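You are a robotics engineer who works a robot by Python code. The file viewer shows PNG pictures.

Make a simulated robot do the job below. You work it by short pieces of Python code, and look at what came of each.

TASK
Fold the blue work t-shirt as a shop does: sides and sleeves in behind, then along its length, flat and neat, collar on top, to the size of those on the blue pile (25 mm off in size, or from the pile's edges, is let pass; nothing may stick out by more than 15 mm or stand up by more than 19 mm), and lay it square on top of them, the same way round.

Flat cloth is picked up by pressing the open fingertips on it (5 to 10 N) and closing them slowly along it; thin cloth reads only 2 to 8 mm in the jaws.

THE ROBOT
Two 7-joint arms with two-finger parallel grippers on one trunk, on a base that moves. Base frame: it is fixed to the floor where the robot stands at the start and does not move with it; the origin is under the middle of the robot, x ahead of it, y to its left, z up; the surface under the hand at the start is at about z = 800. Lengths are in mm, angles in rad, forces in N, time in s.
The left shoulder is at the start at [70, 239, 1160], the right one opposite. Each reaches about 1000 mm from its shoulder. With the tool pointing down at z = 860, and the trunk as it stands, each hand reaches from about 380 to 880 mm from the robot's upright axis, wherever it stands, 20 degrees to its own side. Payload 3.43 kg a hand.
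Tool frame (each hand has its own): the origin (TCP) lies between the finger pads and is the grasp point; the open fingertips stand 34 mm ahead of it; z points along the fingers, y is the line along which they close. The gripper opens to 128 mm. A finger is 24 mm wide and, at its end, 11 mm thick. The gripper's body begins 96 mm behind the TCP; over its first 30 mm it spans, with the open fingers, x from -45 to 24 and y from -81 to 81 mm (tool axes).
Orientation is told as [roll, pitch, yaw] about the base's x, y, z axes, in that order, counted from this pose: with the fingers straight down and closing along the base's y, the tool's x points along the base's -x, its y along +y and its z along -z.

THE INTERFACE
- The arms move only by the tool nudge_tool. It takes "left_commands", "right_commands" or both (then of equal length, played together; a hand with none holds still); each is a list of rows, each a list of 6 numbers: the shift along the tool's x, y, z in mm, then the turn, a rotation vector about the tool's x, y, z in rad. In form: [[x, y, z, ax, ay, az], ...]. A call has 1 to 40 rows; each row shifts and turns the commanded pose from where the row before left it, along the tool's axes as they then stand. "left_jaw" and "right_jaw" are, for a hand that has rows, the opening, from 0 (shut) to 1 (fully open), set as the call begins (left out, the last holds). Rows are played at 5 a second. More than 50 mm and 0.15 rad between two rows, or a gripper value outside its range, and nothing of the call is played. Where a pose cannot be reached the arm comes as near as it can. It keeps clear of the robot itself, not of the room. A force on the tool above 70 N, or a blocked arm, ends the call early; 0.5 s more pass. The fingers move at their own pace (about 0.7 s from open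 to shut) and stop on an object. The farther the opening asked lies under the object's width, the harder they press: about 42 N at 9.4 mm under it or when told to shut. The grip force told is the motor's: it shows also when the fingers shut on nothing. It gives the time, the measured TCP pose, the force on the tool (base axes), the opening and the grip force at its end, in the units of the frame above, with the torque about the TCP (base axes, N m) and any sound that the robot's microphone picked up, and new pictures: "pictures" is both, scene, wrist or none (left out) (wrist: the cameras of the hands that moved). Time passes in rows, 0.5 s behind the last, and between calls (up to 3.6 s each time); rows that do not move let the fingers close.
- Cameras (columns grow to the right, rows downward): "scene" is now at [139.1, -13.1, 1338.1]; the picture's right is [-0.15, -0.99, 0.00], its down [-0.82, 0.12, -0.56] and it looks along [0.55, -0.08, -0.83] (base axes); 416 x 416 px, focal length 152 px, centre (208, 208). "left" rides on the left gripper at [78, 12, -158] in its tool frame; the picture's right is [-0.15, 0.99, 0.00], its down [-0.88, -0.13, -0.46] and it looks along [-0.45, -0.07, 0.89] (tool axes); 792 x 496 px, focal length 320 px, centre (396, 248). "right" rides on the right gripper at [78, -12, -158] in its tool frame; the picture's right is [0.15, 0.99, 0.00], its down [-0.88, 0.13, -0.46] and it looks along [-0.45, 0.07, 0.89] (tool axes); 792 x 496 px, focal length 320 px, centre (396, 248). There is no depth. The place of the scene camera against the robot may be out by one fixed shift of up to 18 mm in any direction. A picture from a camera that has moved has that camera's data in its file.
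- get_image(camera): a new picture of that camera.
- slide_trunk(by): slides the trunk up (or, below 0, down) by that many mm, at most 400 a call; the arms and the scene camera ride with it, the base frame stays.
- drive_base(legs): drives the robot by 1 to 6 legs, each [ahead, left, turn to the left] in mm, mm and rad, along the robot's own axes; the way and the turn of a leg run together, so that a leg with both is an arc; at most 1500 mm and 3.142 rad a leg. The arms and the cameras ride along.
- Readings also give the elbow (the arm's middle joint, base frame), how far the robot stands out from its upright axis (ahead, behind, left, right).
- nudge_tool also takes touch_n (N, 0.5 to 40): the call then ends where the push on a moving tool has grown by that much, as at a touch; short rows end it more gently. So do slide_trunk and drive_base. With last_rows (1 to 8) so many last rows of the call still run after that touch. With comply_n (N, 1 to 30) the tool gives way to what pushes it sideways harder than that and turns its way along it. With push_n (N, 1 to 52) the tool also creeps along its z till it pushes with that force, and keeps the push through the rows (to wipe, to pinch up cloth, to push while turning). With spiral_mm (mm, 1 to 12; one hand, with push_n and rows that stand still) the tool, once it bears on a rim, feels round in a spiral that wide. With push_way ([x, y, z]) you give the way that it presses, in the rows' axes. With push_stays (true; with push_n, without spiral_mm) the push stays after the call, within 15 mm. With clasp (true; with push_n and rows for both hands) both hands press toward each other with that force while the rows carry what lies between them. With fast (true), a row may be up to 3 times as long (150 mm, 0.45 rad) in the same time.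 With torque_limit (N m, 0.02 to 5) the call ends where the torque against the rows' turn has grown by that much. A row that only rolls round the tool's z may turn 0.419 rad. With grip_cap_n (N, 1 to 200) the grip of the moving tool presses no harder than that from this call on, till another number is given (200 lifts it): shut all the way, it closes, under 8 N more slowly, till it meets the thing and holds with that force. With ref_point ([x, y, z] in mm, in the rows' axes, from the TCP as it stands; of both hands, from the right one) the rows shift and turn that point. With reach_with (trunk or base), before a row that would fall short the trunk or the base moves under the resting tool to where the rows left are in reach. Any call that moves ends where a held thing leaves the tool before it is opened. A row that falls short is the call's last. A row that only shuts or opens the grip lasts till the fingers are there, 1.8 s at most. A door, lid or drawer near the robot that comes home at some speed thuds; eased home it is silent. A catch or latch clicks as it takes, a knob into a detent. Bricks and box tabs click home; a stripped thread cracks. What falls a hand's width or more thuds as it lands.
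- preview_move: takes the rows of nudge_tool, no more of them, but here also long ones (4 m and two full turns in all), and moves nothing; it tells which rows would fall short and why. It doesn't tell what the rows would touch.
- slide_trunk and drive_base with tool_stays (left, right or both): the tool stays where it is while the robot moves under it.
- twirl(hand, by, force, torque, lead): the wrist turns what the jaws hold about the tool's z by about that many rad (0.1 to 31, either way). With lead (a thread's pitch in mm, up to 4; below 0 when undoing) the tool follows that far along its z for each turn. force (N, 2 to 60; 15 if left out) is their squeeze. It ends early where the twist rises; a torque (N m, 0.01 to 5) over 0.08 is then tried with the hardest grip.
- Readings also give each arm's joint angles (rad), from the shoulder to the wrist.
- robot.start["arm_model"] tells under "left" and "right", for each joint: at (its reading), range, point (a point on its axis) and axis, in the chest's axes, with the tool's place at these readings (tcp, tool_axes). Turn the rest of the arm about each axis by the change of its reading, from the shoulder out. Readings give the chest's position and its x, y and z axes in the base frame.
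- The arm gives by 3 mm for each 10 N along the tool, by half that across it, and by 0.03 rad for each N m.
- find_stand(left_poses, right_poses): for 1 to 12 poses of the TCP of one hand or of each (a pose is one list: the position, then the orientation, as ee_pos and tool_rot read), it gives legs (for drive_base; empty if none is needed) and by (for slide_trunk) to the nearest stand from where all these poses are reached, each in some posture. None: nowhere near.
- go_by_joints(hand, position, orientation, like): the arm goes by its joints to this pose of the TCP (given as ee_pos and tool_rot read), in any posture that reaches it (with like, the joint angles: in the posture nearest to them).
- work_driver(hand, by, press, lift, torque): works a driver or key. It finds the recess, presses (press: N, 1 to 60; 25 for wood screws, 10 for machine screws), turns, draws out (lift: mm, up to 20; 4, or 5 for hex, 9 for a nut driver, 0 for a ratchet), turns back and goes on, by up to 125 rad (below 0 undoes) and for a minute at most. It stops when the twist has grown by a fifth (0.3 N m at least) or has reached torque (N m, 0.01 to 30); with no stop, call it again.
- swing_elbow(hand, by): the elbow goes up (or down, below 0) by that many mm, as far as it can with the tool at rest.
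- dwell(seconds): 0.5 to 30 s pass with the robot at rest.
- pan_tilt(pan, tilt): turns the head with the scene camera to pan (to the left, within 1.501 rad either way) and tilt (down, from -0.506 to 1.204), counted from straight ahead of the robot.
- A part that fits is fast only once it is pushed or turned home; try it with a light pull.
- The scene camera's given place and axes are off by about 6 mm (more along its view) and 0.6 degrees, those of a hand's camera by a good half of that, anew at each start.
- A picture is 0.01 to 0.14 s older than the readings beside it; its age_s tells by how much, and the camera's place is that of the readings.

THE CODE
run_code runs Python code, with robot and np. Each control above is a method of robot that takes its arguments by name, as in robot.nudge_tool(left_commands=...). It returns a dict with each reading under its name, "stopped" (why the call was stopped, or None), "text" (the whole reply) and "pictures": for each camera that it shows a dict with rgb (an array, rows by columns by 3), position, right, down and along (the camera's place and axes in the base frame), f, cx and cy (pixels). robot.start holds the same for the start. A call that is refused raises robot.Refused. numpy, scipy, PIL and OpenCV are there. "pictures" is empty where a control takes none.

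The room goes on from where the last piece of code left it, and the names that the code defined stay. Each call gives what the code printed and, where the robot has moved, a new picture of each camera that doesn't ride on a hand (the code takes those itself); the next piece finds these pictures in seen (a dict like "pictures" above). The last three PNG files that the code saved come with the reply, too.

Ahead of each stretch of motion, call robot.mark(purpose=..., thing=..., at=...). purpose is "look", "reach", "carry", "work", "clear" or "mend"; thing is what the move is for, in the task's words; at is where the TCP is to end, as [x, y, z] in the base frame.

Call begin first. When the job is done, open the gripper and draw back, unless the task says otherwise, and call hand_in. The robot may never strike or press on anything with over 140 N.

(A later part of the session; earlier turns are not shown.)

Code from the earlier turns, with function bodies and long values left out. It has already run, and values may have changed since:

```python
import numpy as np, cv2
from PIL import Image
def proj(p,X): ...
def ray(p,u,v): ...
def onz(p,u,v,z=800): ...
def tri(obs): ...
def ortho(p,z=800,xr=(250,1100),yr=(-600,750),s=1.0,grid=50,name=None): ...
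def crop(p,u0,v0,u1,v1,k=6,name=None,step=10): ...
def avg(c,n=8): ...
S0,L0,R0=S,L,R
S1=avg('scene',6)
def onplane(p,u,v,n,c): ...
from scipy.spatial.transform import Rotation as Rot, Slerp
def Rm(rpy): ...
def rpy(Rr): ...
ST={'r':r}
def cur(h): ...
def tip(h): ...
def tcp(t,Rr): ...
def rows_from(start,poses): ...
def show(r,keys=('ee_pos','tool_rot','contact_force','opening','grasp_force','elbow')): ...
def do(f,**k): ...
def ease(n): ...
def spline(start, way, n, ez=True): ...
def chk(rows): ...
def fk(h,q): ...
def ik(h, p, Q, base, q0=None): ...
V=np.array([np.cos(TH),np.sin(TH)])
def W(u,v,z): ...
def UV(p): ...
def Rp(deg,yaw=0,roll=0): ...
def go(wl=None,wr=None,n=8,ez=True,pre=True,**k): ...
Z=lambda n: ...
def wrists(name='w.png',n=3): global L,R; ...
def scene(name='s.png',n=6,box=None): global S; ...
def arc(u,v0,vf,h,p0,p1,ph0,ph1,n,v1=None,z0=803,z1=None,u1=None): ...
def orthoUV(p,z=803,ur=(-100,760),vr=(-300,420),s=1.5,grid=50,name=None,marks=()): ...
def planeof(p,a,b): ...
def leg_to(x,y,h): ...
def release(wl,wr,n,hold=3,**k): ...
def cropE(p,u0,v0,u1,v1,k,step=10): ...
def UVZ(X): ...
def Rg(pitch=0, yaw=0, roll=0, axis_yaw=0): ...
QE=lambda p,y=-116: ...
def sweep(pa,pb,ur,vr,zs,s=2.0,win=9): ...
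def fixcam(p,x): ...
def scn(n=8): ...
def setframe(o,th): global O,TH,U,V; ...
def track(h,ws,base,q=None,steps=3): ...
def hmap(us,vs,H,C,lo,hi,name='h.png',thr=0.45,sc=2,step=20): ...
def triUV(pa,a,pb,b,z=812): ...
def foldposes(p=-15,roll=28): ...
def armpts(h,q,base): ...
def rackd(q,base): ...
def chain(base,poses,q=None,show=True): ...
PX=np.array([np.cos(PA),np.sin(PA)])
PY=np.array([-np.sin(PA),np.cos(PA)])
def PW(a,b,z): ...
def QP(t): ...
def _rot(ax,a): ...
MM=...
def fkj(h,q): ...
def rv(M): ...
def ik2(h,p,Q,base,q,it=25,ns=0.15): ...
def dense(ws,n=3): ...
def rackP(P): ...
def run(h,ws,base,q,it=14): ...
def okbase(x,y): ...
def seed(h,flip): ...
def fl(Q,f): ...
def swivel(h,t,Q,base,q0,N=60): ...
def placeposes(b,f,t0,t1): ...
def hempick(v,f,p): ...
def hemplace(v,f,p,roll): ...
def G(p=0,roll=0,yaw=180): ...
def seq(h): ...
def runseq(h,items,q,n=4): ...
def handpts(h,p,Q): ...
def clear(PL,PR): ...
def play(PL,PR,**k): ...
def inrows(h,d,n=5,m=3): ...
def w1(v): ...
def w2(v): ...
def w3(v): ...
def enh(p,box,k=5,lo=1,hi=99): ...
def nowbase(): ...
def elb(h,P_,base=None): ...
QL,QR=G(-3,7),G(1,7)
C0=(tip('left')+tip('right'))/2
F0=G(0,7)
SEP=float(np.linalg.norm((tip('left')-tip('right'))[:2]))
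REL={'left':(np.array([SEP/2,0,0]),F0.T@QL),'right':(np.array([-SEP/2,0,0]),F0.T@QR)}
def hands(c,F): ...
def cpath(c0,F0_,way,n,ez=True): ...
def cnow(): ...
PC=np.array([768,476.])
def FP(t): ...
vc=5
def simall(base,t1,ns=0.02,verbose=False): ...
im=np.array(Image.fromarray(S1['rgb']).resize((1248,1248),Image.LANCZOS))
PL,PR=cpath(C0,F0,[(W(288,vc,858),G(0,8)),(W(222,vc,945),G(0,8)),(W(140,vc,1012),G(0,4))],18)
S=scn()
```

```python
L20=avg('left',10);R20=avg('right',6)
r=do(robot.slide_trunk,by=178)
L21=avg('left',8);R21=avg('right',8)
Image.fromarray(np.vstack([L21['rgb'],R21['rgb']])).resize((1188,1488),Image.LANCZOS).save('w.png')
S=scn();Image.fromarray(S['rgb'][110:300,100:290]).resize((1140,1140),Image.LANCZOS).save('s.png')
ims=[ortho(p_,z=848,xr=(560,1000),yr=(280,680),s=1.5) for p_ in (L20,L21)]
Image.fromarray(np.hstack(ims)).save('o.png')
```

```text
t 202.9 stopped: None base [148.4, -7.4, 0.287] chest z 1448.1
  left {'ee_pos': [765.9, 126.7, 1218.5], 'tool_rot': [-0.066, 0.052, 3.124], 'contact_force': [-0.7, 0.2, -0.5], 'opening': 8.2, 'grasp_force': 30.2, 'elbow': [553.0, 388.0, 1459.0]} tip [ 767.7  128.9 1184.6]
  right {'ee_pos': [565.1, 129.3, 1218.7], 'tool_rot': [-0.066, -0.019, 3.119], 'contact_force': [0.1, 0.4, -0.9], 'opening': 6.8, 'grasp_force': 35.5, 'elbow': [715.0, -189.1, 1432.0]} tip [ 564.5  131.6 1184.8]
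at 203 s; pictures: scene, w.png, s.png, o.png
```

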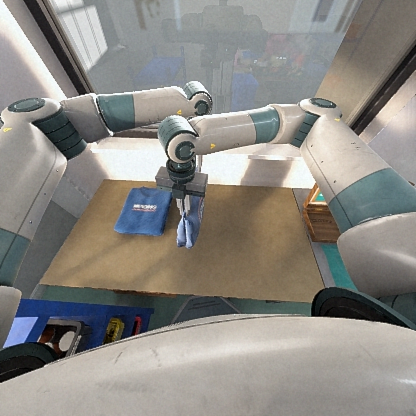

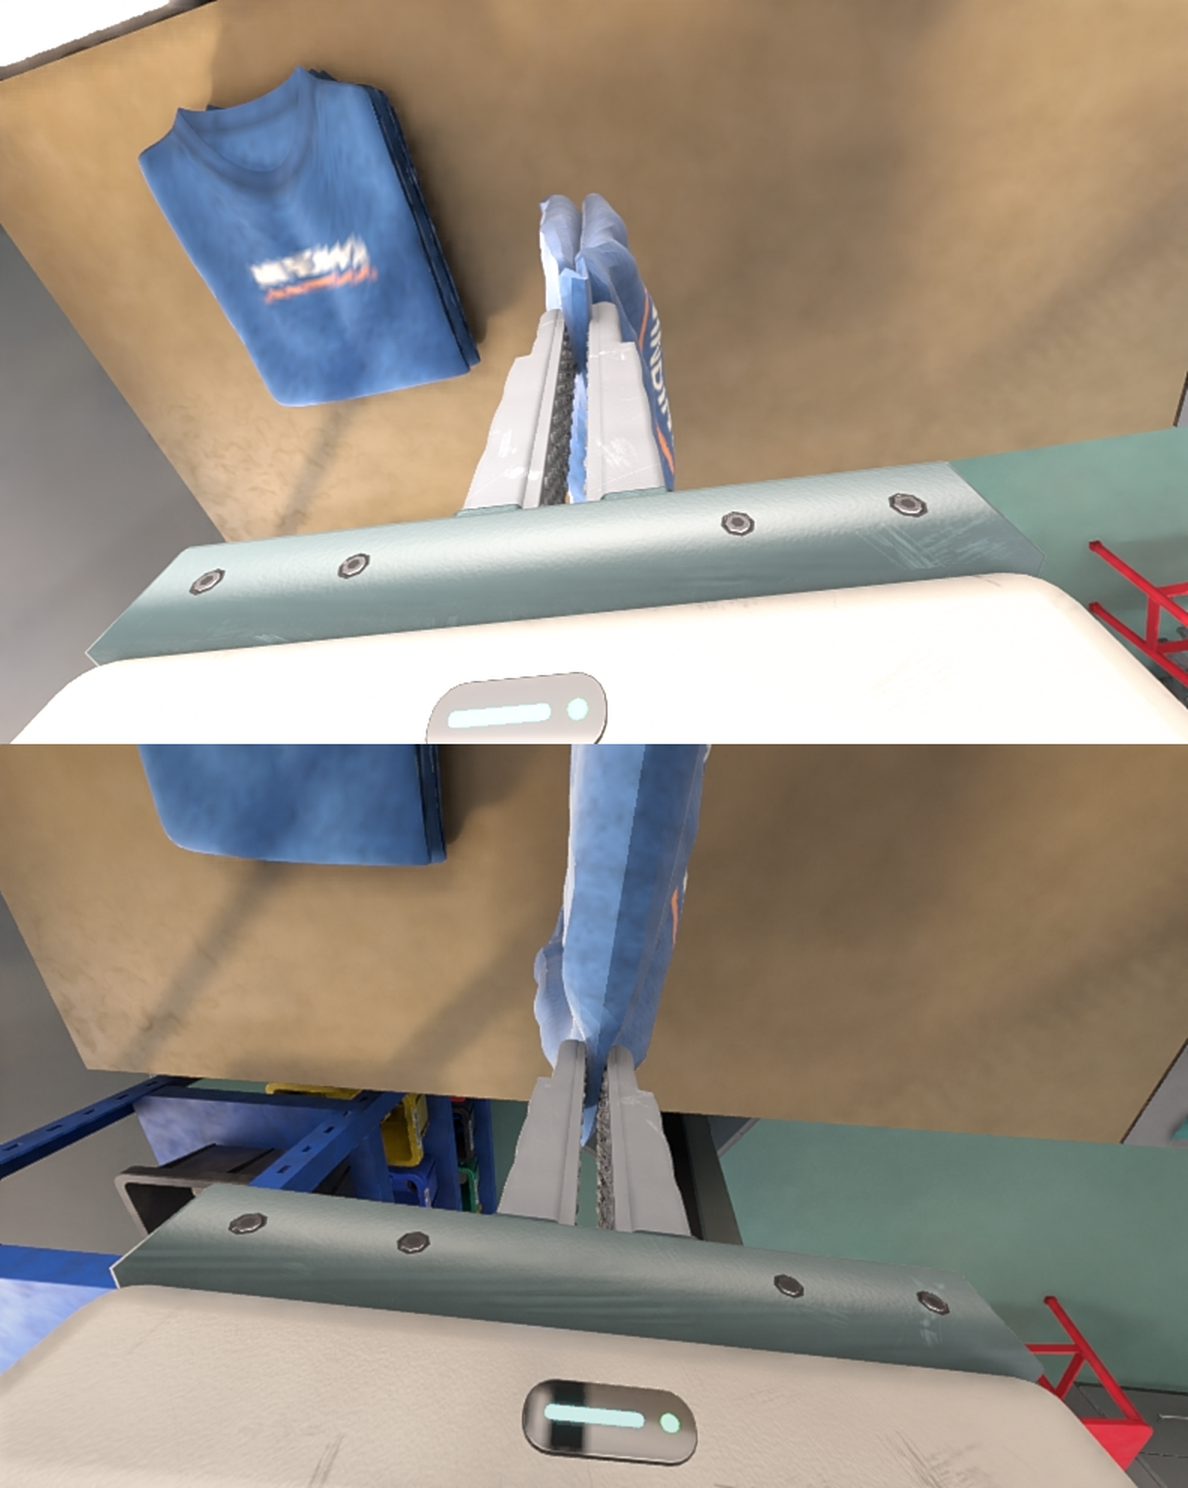

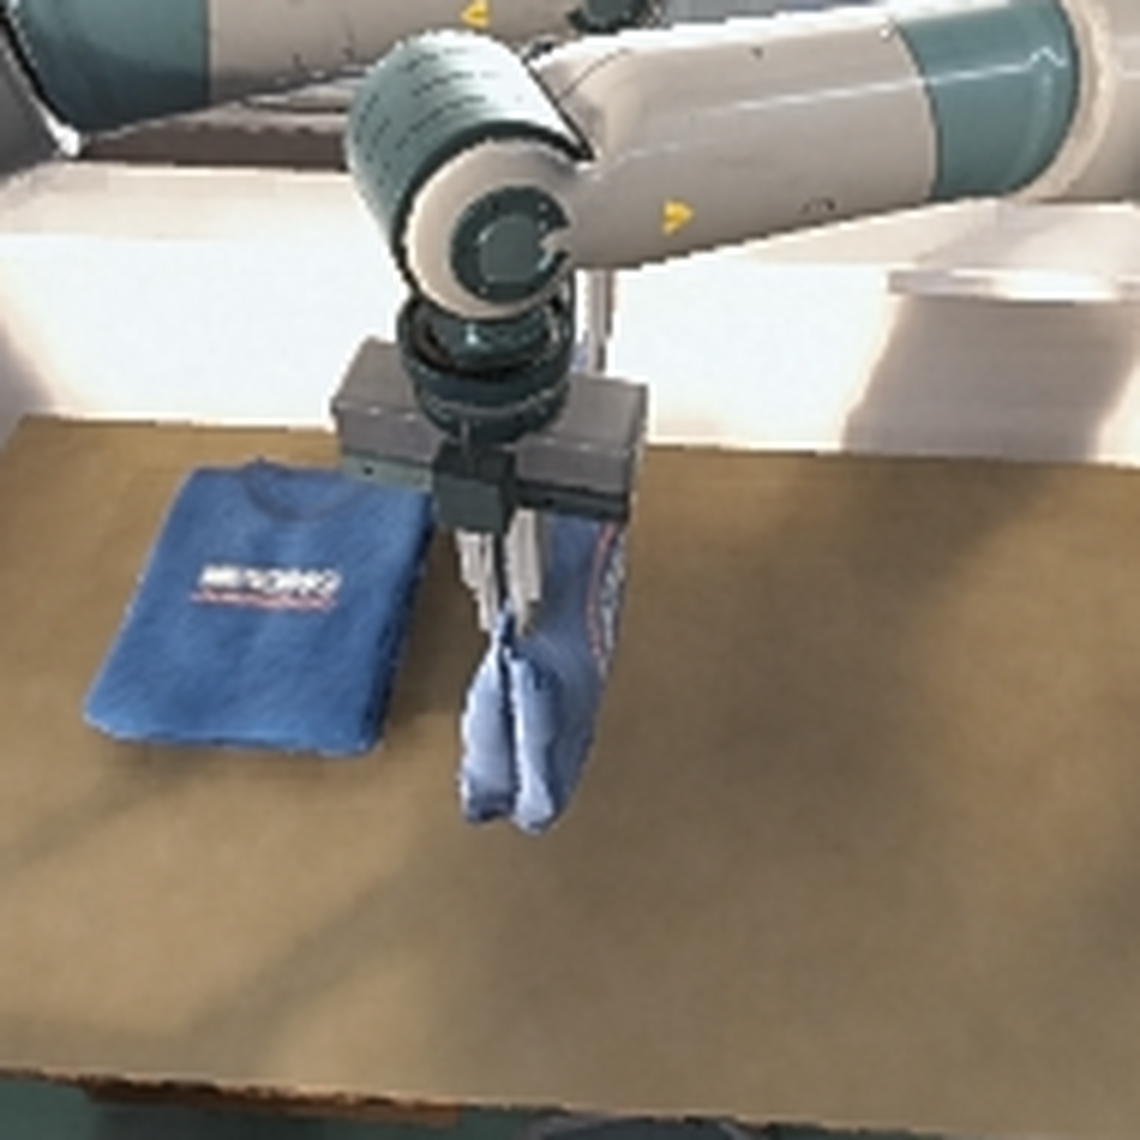

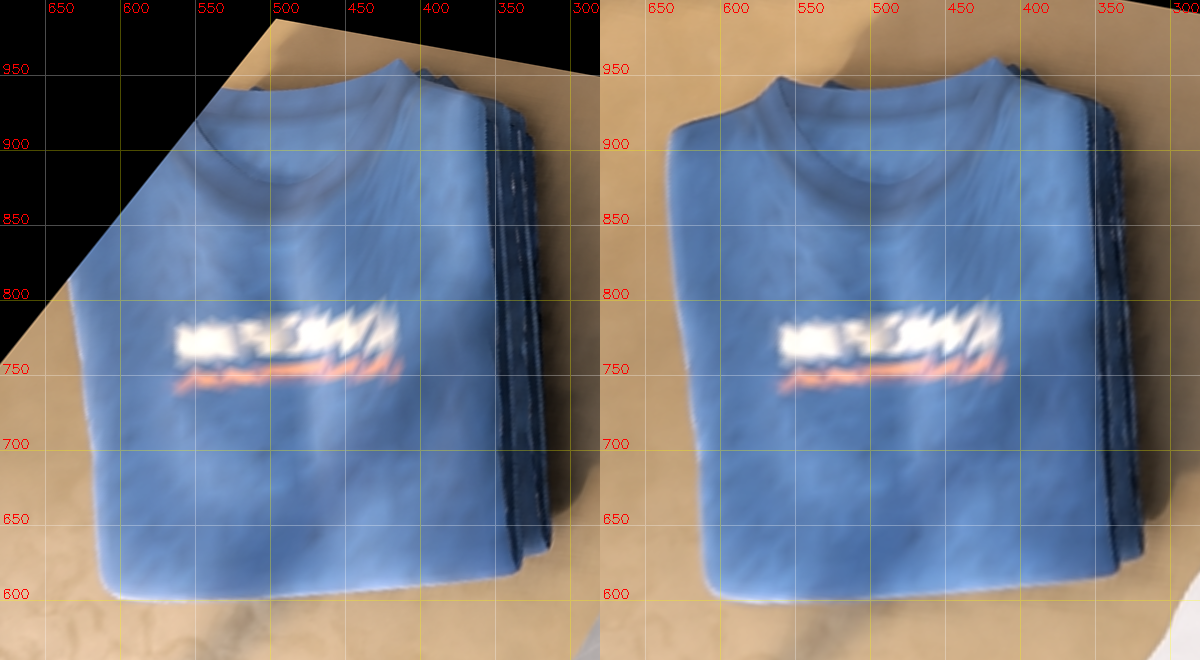

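```python
def rackP(P):
    X=np.vstack([np.linspace(P[1],P[3],16),np.linspace(P[3],P[5],12)])
    def box(lo,hi): return np.linalg.norm(np.maximum(np.maximum(np.array(lo)-X,X-np.array(hi)),0),axis=1).min()
    return min(box((200,483,0),(250,535,1212)),box((-600,483,0),(250,1000,1092)))
def laypath(t0,t1,b=-2):
    return [(PW(155,b,1110),FP(t0)),(PW(30,b,1002),FP((t0+t1)/2)),(PW(-70,b,908),FP(t1)),(PW(-123,b,872),FP(t1))]
def sim2(base,t0,t1,ns=0.02,verbose=False):
    b0=nowbase();c1,F1=cnow();dh=base[2]-b0[2];Rz=_rot((0,0,1),dh)
    c2=np.r_[base[0],base[1],0]+Rz@(c1-np.r_[b0[0],b0[1],0]);F2=Rz@F1
    b=cpath(c2,F2,[(PW(195,0,1170),FP(t0))],8)
    c=cpath(PW(195,0,1170),FP(t0),laypath(t0,t1)+[(PW(-190,0,872),FP(t1))],12)
    out={}
    for i,h in enumerate(('left','right')):
        q=np.array(ST['r'][h+'_joint angles']);E=0;mg=9;rk=999
        for k,(p,Q) in enumerate(b[i]+c[i]):
                q,e,P=ik2(h,p,Q,base,q,it=10,ns=ns);E=max(E,e);m=np.minimum(q-MM[h]['rg'][:,0],MM[h]['rg'][:,1]-q)
                if m.min()<mg: mg,mj,mk=m.min(),m.argmin(),k
                if h=='left': rk=min(rk,rackP(P))
                if verbose: print(h,np.round(p),round(e),np.round(q,2),np.round(P[3]))
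        out[h]=(round(E),round(float(mg),2),int(mj),mk,int(rk),[int(x) for x in P[3]])
    return out
for base in [(180,-10,0.42,1448),(180,-10,0.48,1448),(180,-10,0.54,1448),(160,5,0.46,1448)]:
    for t0,t1 in ((32,20),(36,30),(40,40)):
        print(base,t0,t1,sim2(base,t0,t1))
```

```text
(180, -10, 0.42, 1448) 32 20 {'left': (0, 0.47, 5, 0, 105, [224, 640, 1325]), 'right': (0, 0.13, 1, 7, 999, [610, 67, 1251])}
(180, -10, 0.42, 1448) 36 30 {'left': (0, 0.26, 4, 19, 75, [181, 639, 1303]), 'right': (0, 0.12, 1, 19, 999, [588, 73, 1231])}
(180, -10, 0.42, 1448) 40 40 {'left': (0, 0.06, 4, 19, 41, [111, 611, 1241]), 'right': (0, 0.06, 1, 19, 999, [564, 88, 1224])}
(180, -10, 0.48, 1448) 32 20 {'left': (0, 0.35, 3, 7, 99, [218, 634, 1319]), 'right': (0, 0.21, 1, 19, 999, [627, 79, 1262])}
(180, -10, 0.48, 1448) 36 30 {'left': (0, 0.3, 4, 19, 69, [174, 633, 1297]), 'right': (0, 0.17, 1, 19, 999, [604, 86, 1241])}
(180, -10, 0.48, 1448) 40 40 {'left': (0, 0.08, 4, 19, 41, [112, 610, 1242]), 'right': (0, 0.11, 1, 19, 999, [577, 97, 1226])}
(180, -10, 0.54, 1448) 32 20 {'left': (18, 0.14, 3, 8, 94, [214, 627, 1317]), 'right': (0, 0.26, 1, 19, 999, [641, 92, 1272])}
(180, -10, 0.54, 1448) 36 30 {'left': (0, 0.33, 3, 7, 64, [168, 626, 1292]), 'right': (0, 0.21, 1, 19, 999, [618, 100, 1251])}
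(180, -10, 0.54, 1448) 40 40 {'left': (0, 0.12, 4, 19, 38, [109, 605, 1238]), 'right': (0, 0.16, 1, 19, 999, [590, 108, 1228])}
(160, 5, 0.46, 1448) 32 20 {'left': (2, 0.14, 3, 7, 104, [221, 645, 1318]), 'right': (0, 0.23, 1, 19, 999, [618, 78, 1267])}
(160, 5, 0.46, 1448) 36 30 {'left': (0, 0.29, 4, 19, 77, [176, 645, 1293]), 'right': (0, 0.2, 1, 19, 999, [597, 85, 1246])}
(160, 5, 0.46, 1448) 40 40 {'left': (0, 0.06, 4, 19, 46, [111, 622, 1234]), 'right': (0, 0.14, 1, 19, 999, [572, 97, 1230])}
at 203 s; pictures: none, as the robot has not moved
```

```python
r=do(robot.drive_base,legs=[leg_to(178,-9,0.46)])
c,F=cnow();print(c,rpy(F))
PL,PR=cpath(c,F,[(PW(192,-2,1172),FP(34))],28)
print(elb('left',PL)[-1],elb('right',PR)[-1])
r=play(PL,PR)
L22=avg('left',8);R22=avg('right',8)
Image.fromarray(np.vstack([L22['rgb'],R22['rgb']])).resize((1188,1488),Image.LANCZOS).save('w.png')
S22=scn();Image.fromarray(S22['rgb'][80:270,90:280]).resize((1140,1140),Image.LANCZOS).save('s.png')
```

```text
t 205.4 stopped: None base [181.6, -7.5, 0.462] chest z 1448.1
  left {'ee_pos': [762.3, 229.5, 1219.6], 'tool_rot': [-0.066, 0.054, -2.986], 'contact_force': [-0.7, 0.3, -1.0], 'opening': 8.0, 'grasp_force': 30.1, 'elbow': [508.0, 450.0, 1459.0]} tip [ 763.8  232.  1185.7]
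  right {'ee_pos': [564.3, 196.8, 1220.4], 'tool_rot': [-0.066, -0.017, -2.985], 'contact_force': [0.2, 0.6, 0.0], 'opening': 6.8, 'grasp_force': 35.7, 'elbow': [768.0, -90.0, 1433.0]} tip [ 563.4  198.9 1186.5]
[ 663.57106949  215.46201824 1186.10120224] [-6.60442045e-02  1.07420546e-03 -2.98647923e+00]
([472, 502, 1432], 0, 257) ([689, 70, 1449], 0, 0)
{'left_commands': (np.float64(19.4), np.float64(0.074)), 'right_commands': (np.float64(20.6), np.float64(0.074))}
clear 39
t 212.5 stopped: None base [181.6, -7.5, 0.462] chest z 1448.1
  left {'ee_pos': [933.3, 587.1, 1199.7], 'tool_rot': [0.597, 0.038, -1.466], 'contact_force': [-0.2, 0.8, -1.8], 'opening': 7.8, 'grasp_force': 29.4, 'elbow': [461.0, 514.0, 1403.0]} tip [ 952.2  590.2 1171.6]
  right {'ee_pos': [947.2, 385.0, 1199.6], 'tool_rot': [0.593, -0.012, -1.511], 'contact_force': [-0.2, 0.5, -0.1], 'opening': 6.7, 'grasp_force': 34.6, 'elbow': [700.0, 59.0, 1450.0]} tip [ 966.2  385.8 1171.4]
  ["left joints allow a turn about the tool's z of: [4.538, -1.396]", "right joints allow a turn about the tool's z of: [3.316, -2.793]"]
at 213 s; pictures: scene, w.png, s.png
```

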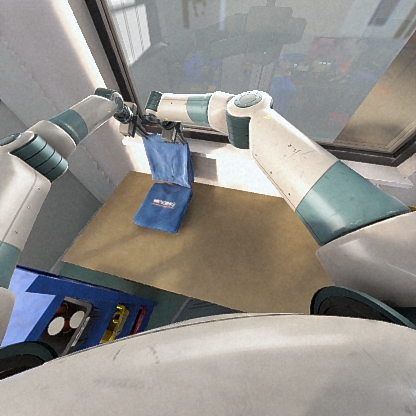

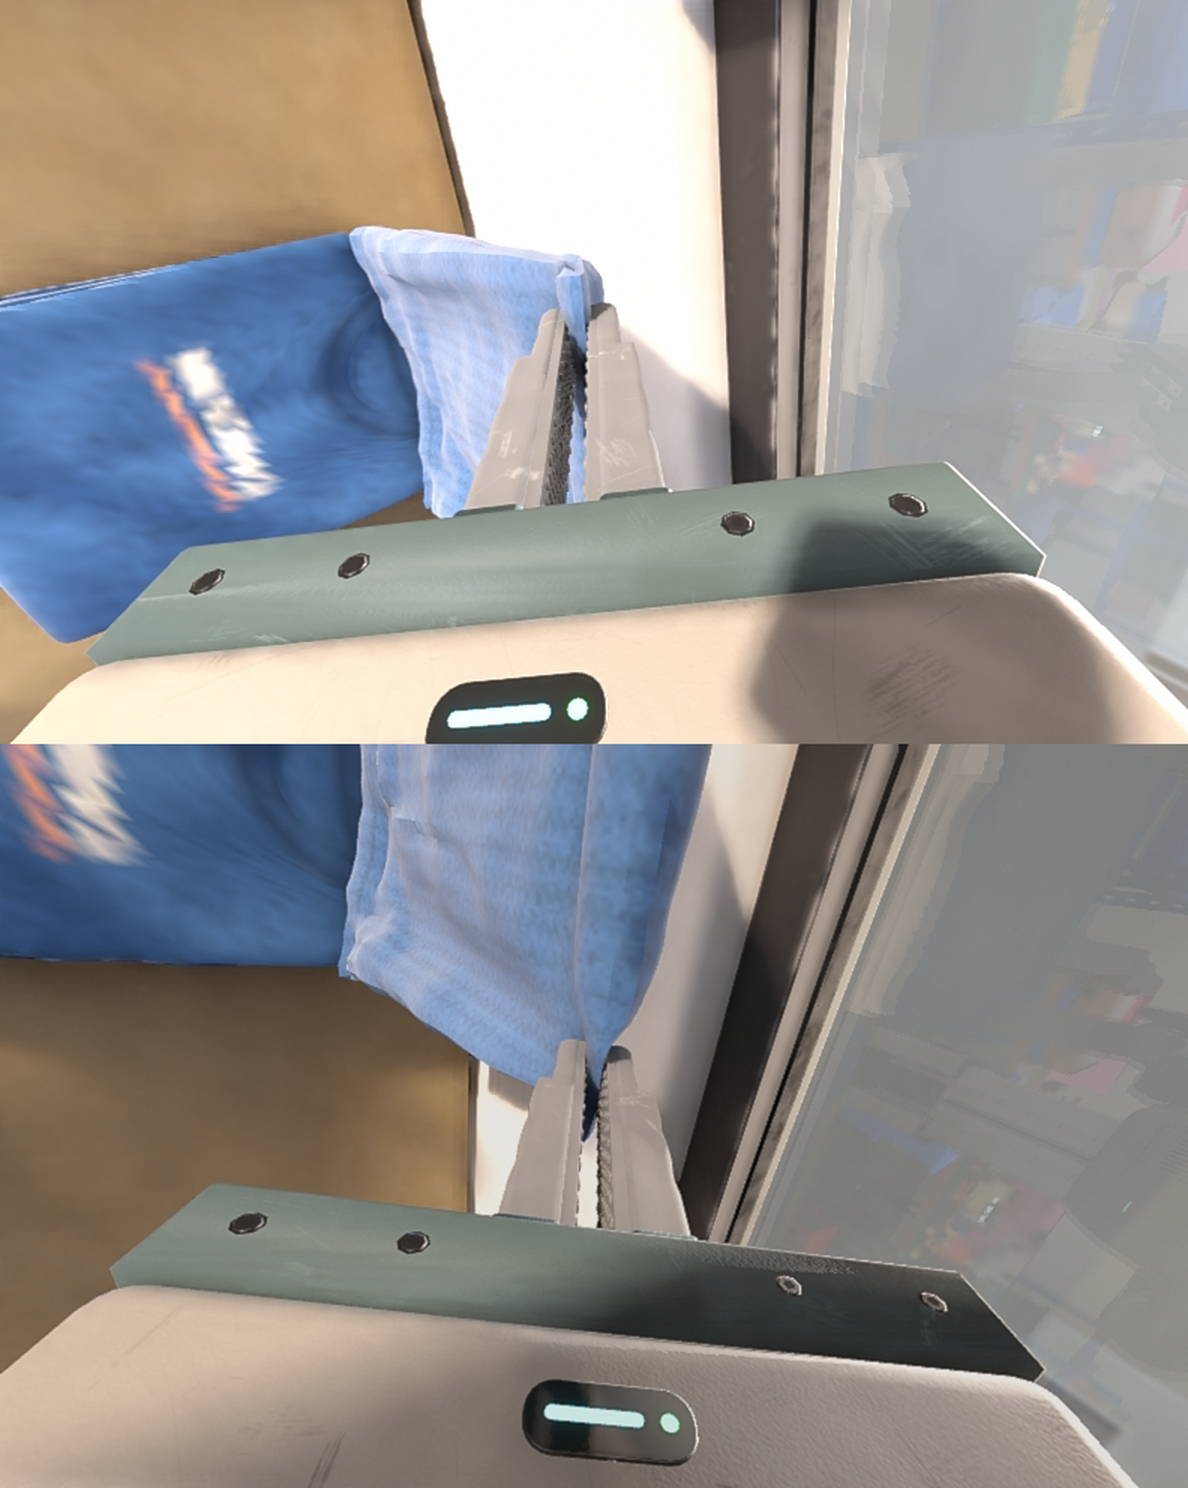

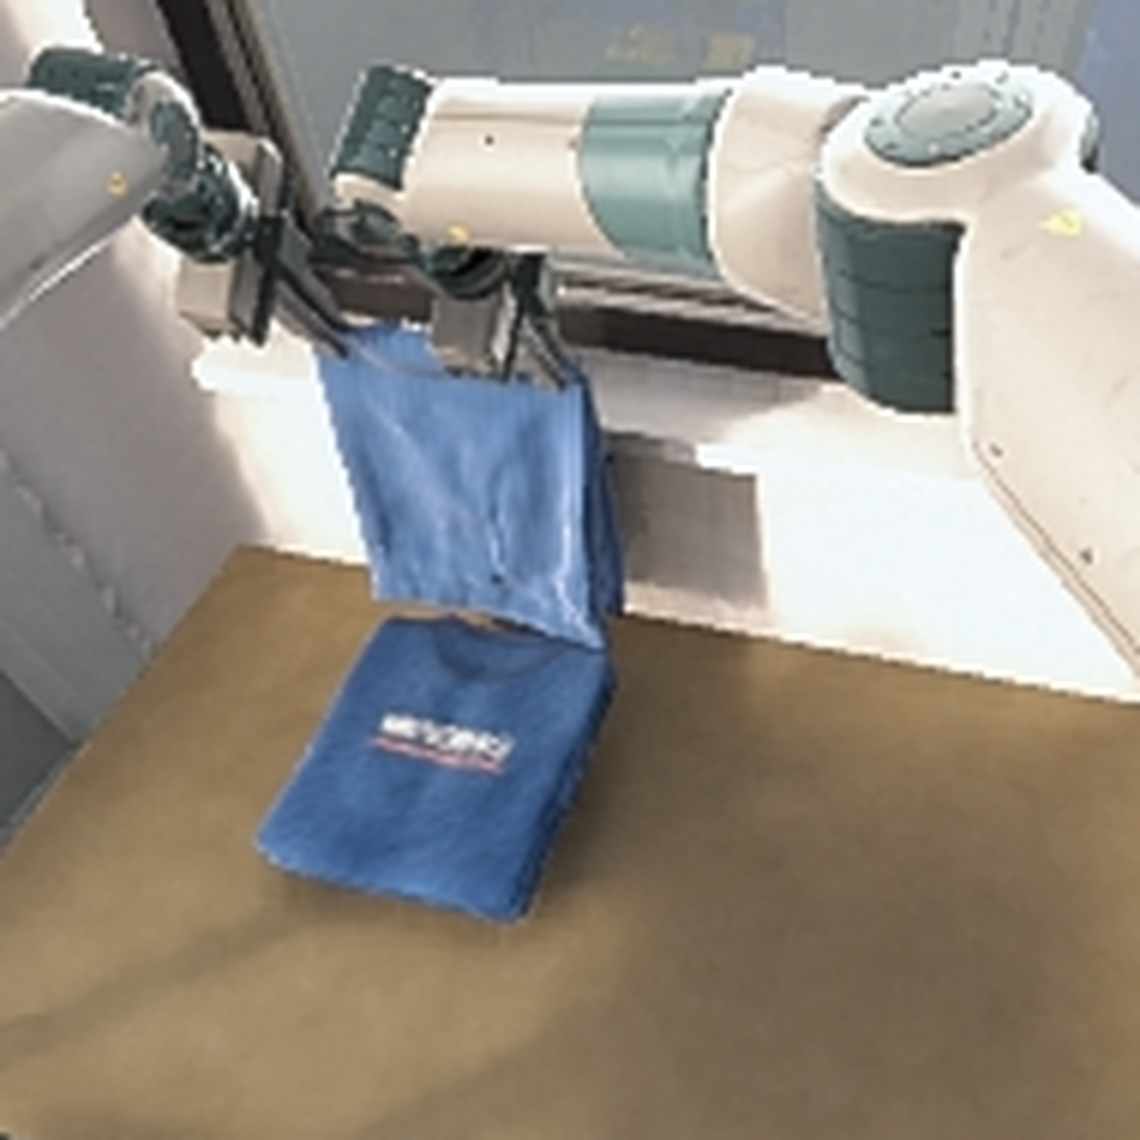

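```python
def AB(X): d=np.array(X[:2])-PC; return np.round([d@PX,d@PY,X[2]],1)
def tri2(pa,a,pb,b):
    ra=[(np.array(p['position']),ray(p,*x)/np.linalg.norm(ray(p,*x))) for p,x in ((pa,a),(pb,b))]
    A=sum(np.eye(3)-np.outer(d,d) for o,d in ra);B=sum((np.eye(3)-np.outer(d,d))@o for o,d in ra)
    X=np.linalg.solve(A,B);return AB(X),round(float(np.linalg.norm(np.cross(X-ra[0][0],ra[0][1]))),1)
print('right hem corner',tri2(R22,(226,154),S22,(190.8,188)))
print('left hem corner',tri2(L22,(234.7,155.3),S22,(152.3,179.7)))
print('right hem corner L/R',tri2(R22,(226,154),L22,(286,343)))
for nm,p_,px in (('R',R22,(226,154)),('L',L22,(234.7,155.3)),('Lmid',L22,(275,270)),('Rmid',R22,(240,20))):
    print(nm,[AB(onz(p_,*px,z)) for z in (870,890,910)])
def orthoAB(p,z=848,ar=(-230,260),br=(-200,200),s=2,grid=20,name=None):
    as_=np.arange(ar[1],ar[0],-1/s);bs=np.arange(br[1],br[0],-1/s);Bb,Aa=np.meshgrid(bs,as_)
    XY=PC+Aa[...,None]*PX+Bb[...,None]*PY
    uv,d=proj(p,np.concatenate([XY,np.full(Aa.shape+(1,),z)],-1));uv[d<=0]=-10
    im=np.ascontiguousarray(cv2.remap(p['rgb'],(uv[...,0]-0.5).astype(np.float32),(uv[...,1]-0.5).astype(np.float32),cv2.INTER_CUBIC));ov=im.copy()
    ga=range(int(np.ceil(ar[0]/grid))*grid,int(ar[1]),grid);gb=range(int(np.ceil(br[0]/grid))*grid,int(br[1]),grid)
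    for a in ga: c=int(round((ar[1]-a)*s));cv2.line(ov,(0,c),(im.shape[1],c),(255,255,0) if a%100==0 else (255,255,255),1)
    for b in gb: c=int(round((br[1]-b)*s));cv2.line(ov,(c,0),(c,im.shape[0]),(255,255,0) if b%100==0 else (255,255,255),1)
    im=cv2.addWeighted(ov,0.2,im,0.8,0)
    for a in ga: cv2.putText(im,str(a),(2,int((ar[1]-a)*s)-2),0,0.4,(255,0,0),1)
    for b in gb: cv2.putText(im,str(b),(int((br[1]-b)*s)+1,11),0,0.35,(255,0,0),1)
    if name: Image.fromarray(im).save(name)
    return im
Image.fromarray(np.hstack([orthoAB(p_,s=1.5) for p_ in (L22,R22)])).save('o.png')
Image.fromarray(np.hstack([orthoAB(p_,s=1.5) for p_ in (L21,L0)])).save('o2.png')
```

```text
right hem corner (array([ 138.7, -136.5,  875.5]), 0.5)
left hem corner (array([147.3, 139.6, 874.9]), 0.7)
right hem corner L/R (array([ 129.6, -124.6,  919.1]), 2.7)
R [array([ 139.1, -137.5,  870. ]), array([ 136.4, -132.4,  890. ]), array([ 133.6, -127.3,  910. ])]
L [array([148.5, 138.8, 870. ]), array([146. , 140.1, 890. ]), array([143.5, 141.4, 910. ])]
Lmid [array([150.7, -30.1, 870. ]), array([148.2, -21.6, 890. ]), array([145.6, -13.1, 910. ])]
Rmid [array([166.4,   7.8, 870. ]), array([162.4,   6.5, 890. ]), array([158.4,   5.2, 910. ])]
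at 213 s; pictures: o.png, o2.png
```

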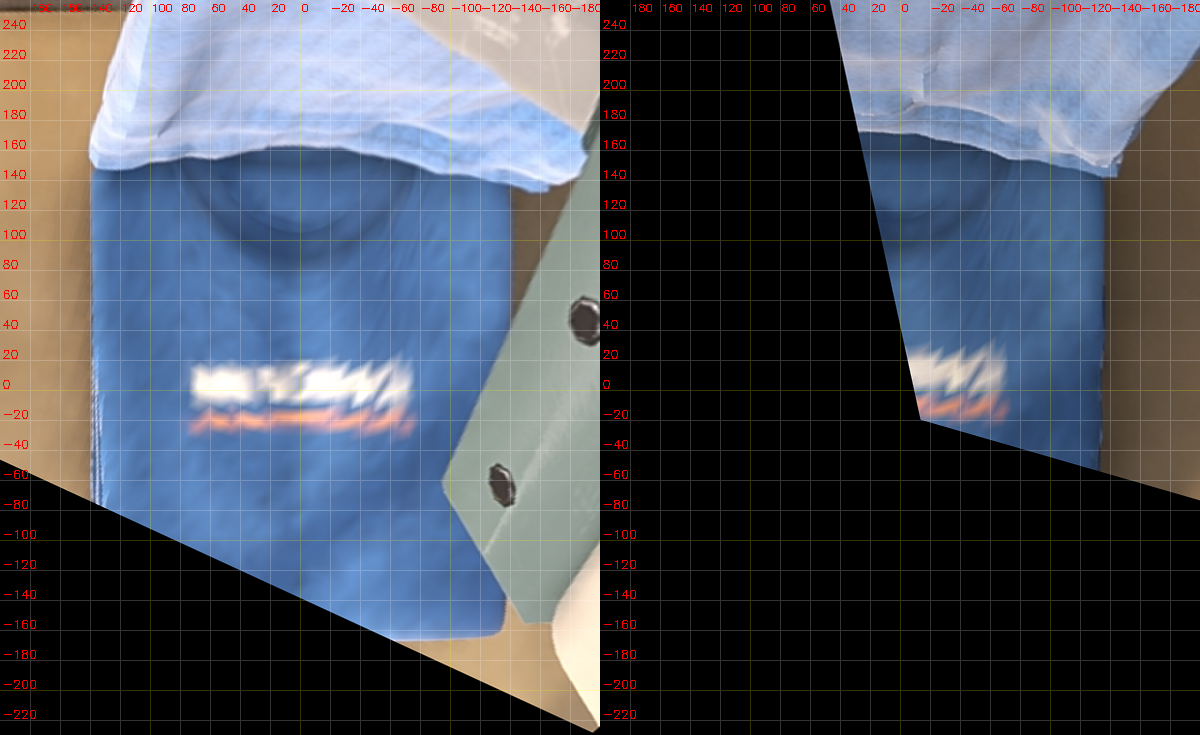

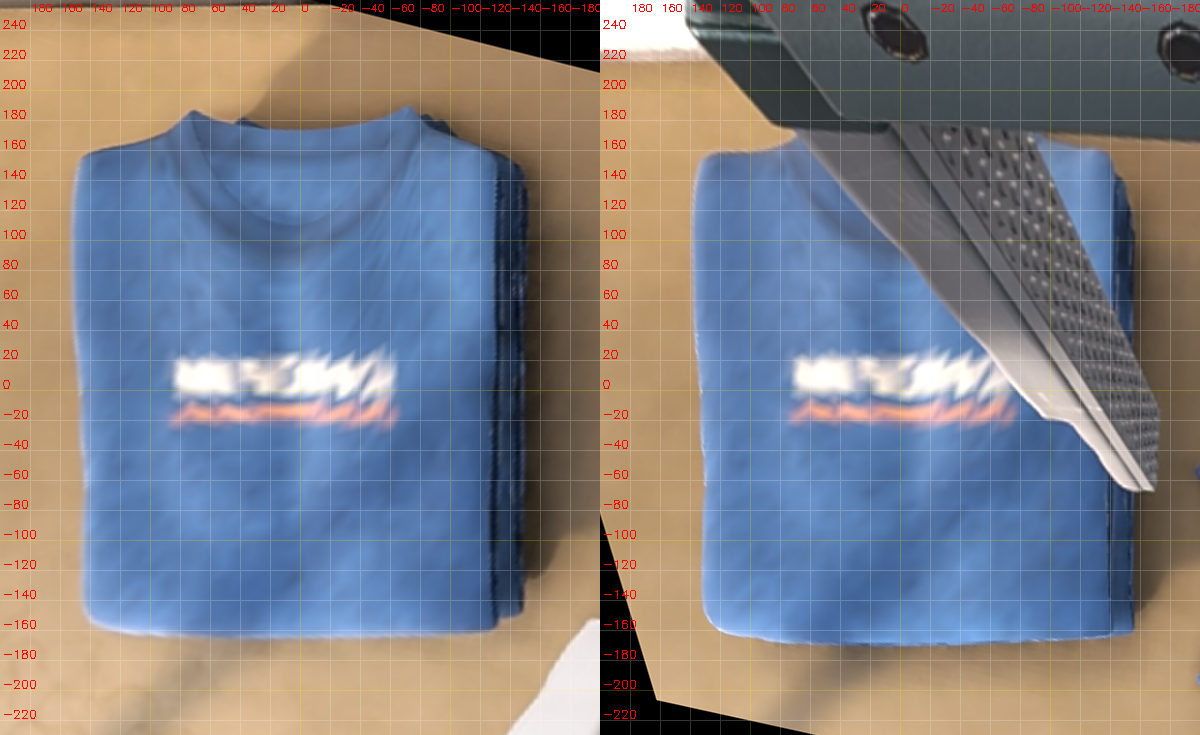

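```python
c,F=cnow()
PL,PR=cpath(c,F,[(PW(224,-2,1162),FP(39)),(PW(233,-2,1140),FP(41)),(PW(231,-2,1117),FP(42))],14)
print(elb('left',PL)[-1],elb('right',PR)[-1])
r=play(PL,PR)
if r is not None:
    L23=avg('left',8);R23=avg('right',8)
    Image.fromarray(np.vstack([L23['rgb'],R23['rgb']])).resize((1188,1488),Image.LANCZOS).save('w.png')
    S23=scn();Image.fromarray(S23['rgb'][110:240,110:240]).resize((1040,1040),Image.LANCZOS).save('s.png')
    Image.fromarray(np.hstack([orthoAB(p_,s=1.5) for p_ in (L23,R23)])).save('o.png')
    print(ST['r']['left_joint angles'],ST['r']['right_joint angles'])
```

```text
([499, 454, 1379], 0, 249) ([668, 90, 1394], 0, 0)
{'left_commands': (np.float64(8.2), np.float64(0.018)), 'right_commands': (np.float64(8.2), np.float64(0.018))}
clear 39
t 216.9 stopped: None base [181.6, -7.5, 0.462] chest z 1448.1
  left {'ee_pos': [968.8, 588.7, 1142.4], 'tool_rot': [0.724, 0.037, -1.462], 'contact_force': [-0.2, 1.3, -1.9], 'opening': 7.6, 'grasp_force': 34.3, 'elbow': [483.0, 475.0, 1365.0]} tip [ 991.1  592.1 1116.9]
  right {'ee_pos': [983.3, 386.1, 1141.9], 'tool_rot': [0.726, -0.012, -1.515], 'contact_force': [-0.4, 0.8, -0.2], 'opening': 6.7, 'grasp_force': 34.6, 'elbow': [683.0, 76.0, 1404.0]} tip [1005.9  387.1 1116.5]
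  ["left joints allow a turn about the tool's z of: [4.363, -1.571]", "right joints allow a turn about the tool's z of: [3.316, -2.793]"]
[1.356, 0.209, -1.347, 0.524, -1.819, 0.745, 1.496] [1.491, -0.14, -1.913, 0.648, -2.11, 1.126, -0.115]
at 217 s; pictures: scene, w.png, s.png, o.png
```

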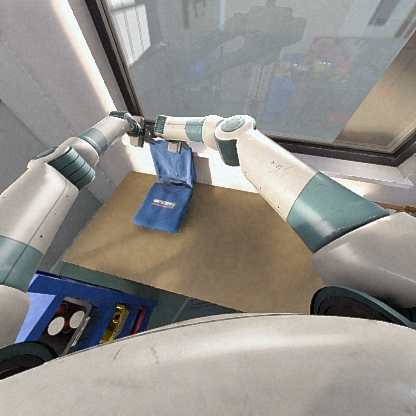

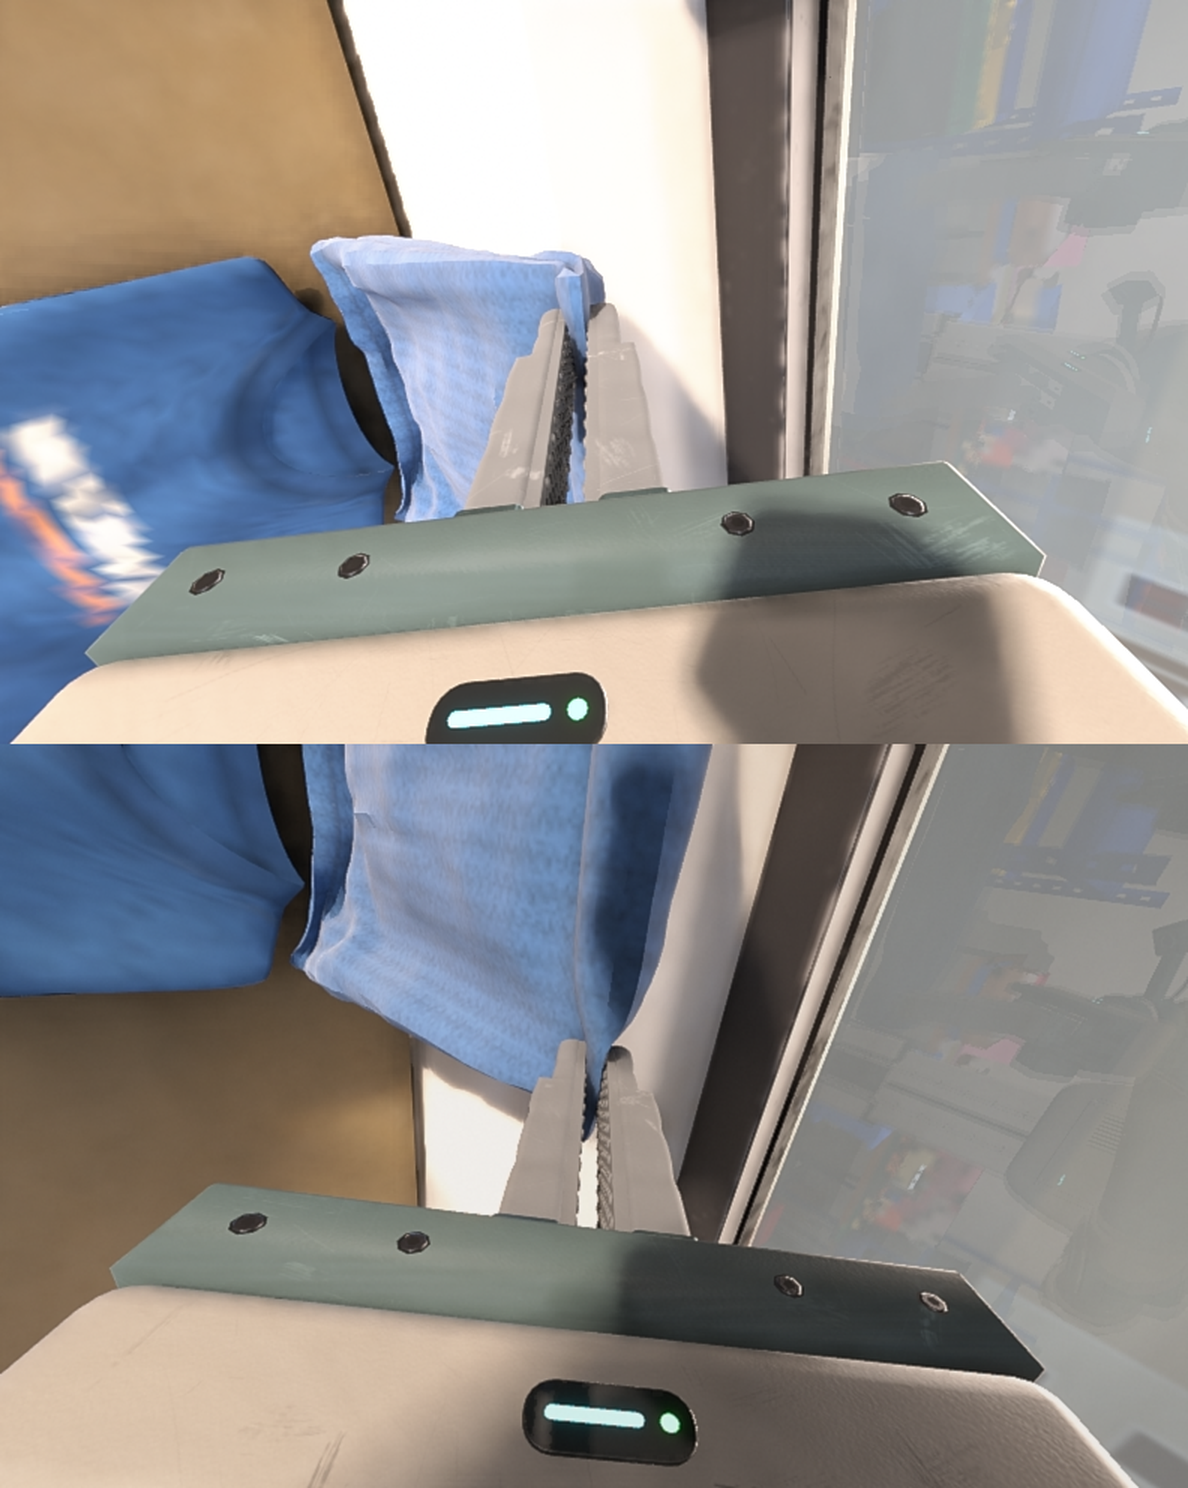

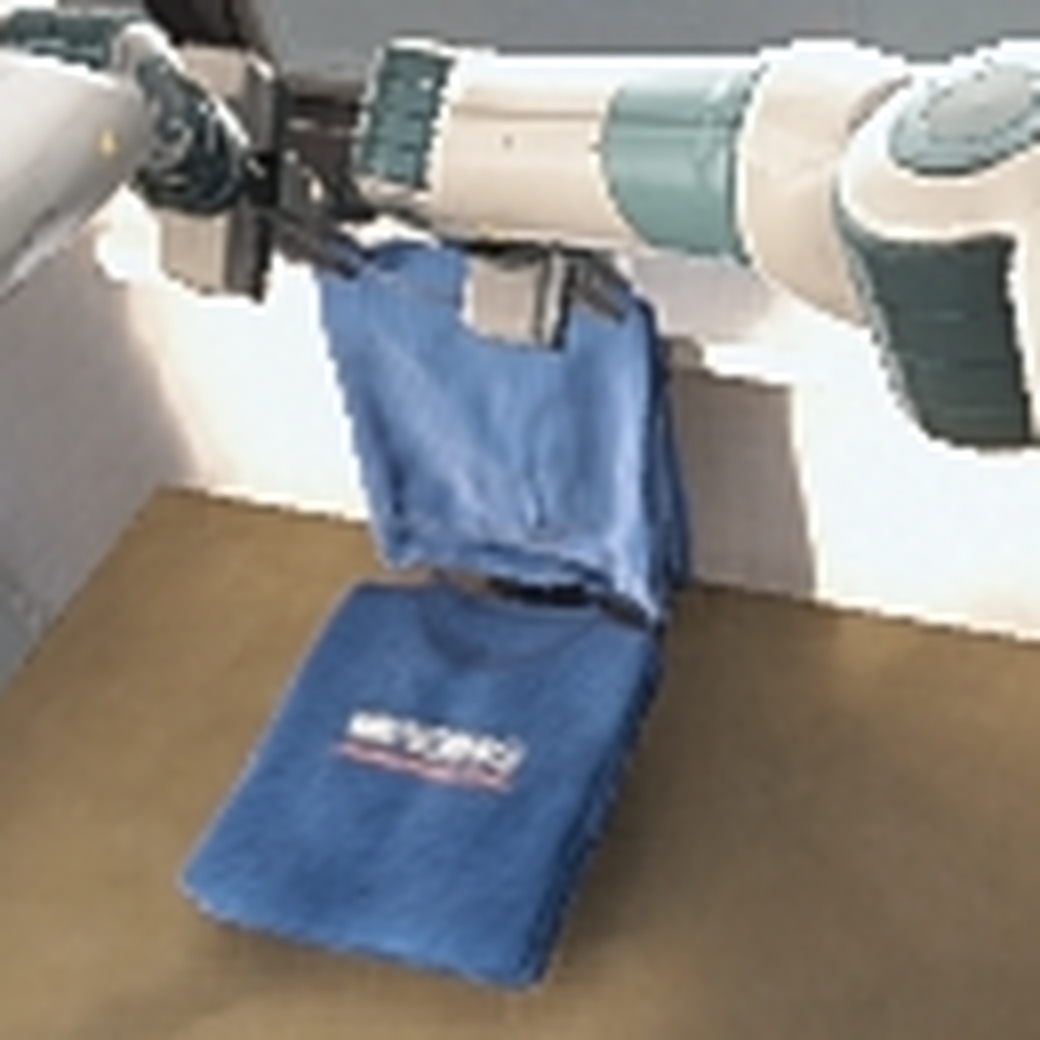

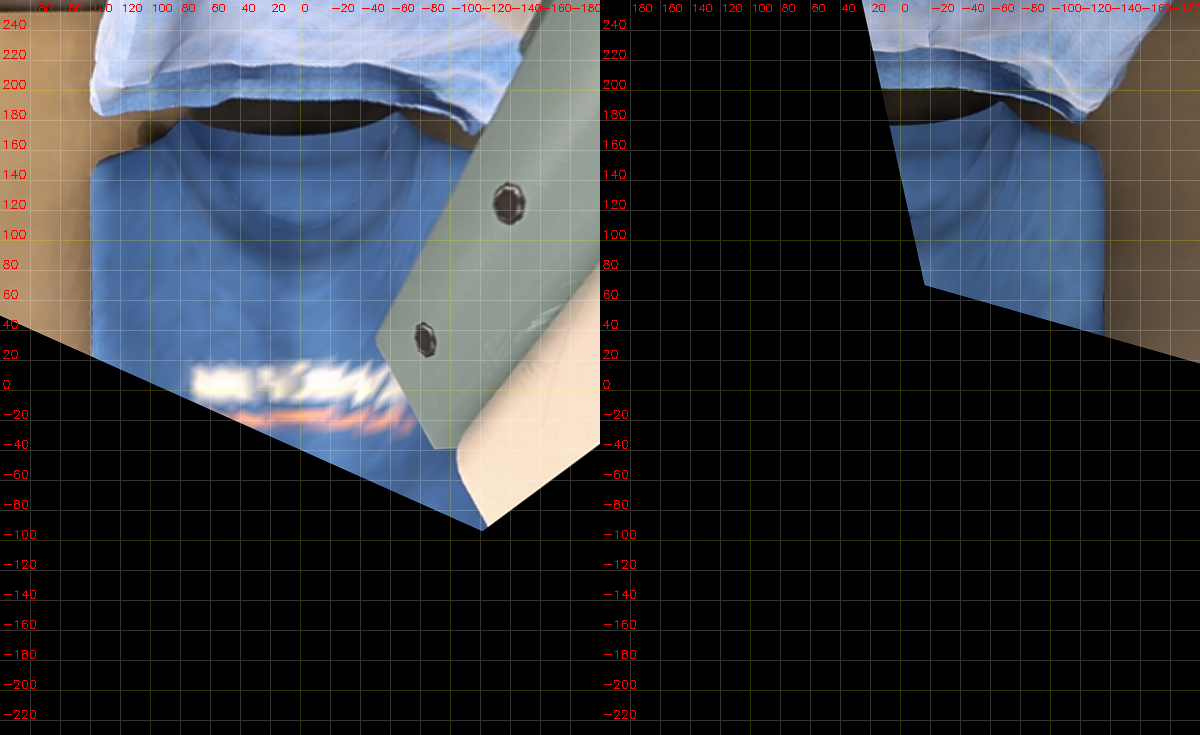

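```python
c,F=cnow()
PL,PR=cpath(c,F,[(PW(226,-1,1101),FP(42)),(PW(185,-1,1098),FP(40)),(PW(145,-1,1097),FP(38)),(PW(95,-1,1064),FP(35)),(PW(25,-1,1001),FP(31))],26)
print(elb('left',PL)[-1],elb('right',PR)[-1])
r=play(PL,PR)
if r is not None:
    L24=avg('left',8);R24=avg('right',8)
    Image.fromarray(np.vstack([L24['rgb'],R24['rgb']])).resize((1188,1488),Image.LANCZOS).save('w.png')
    S24=scn();Image.fromarray(S24['rgb'][110:240,110:240]).resize((1040,1040),Image.LANCZOS).save('s.png')
    Image.fromarray(np.hstack([orthoAB(p_,z=860,s=1.5) for p_ in (L24,R24)])).save('o.png')
    print(ST['r']['left_joint angles'],ST['r']['right_joint angles'])
```

```text
([338, 604, 1357], 0, 170) ([687, 57, 1361], 0, 0)
{'left_commands': (np.float64(13.1), np.float64(0.011)), 'right_commands': (np.float64(13.1), np.float64(0.011))}
clear 39
t 223.6 stopped: None base [181.6, -7.5, 0.462] chest z 1448.3
  left {'ee_pos': [769.3, 576.1, 1028.5], 'tool_rot': [0.548, 0.037, -1.471], 'contact_force': [0.4, 0.7, -1.5], 'opening': 7.6, 'grasp_force': 33.1, 'elbow': [319.0, 602.0, 1317.0]} tip [786.8 578.9 999.5]
  right {'ee_pos': [783.8, 373.2, 1029.0], 'tool_rot': [0.55, -0.016, -1.511], 'contact_force': [-0.4, 1.0, -1.1], 'opening': 6.7, 'grasp_force': 34.4, 'elbow': [692.0, 55.0, 1365.0]} tip [ 801.6  373.8 1000. ]
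  ["left joints allow a turn about the tool's z of: [5.411, -1.745]", "right joints allow a turn about the tool's z of: [3.142, -3.491]"]
[1.183, 0.682, -1.497, 1.379, -2.122, 0.85, 2.044] [1.401, -0.087, -1.95, 1.203, -2.166, 1.328, 0.34]
at 224 s; pictures: scene, w.png, s.png, o.png
```

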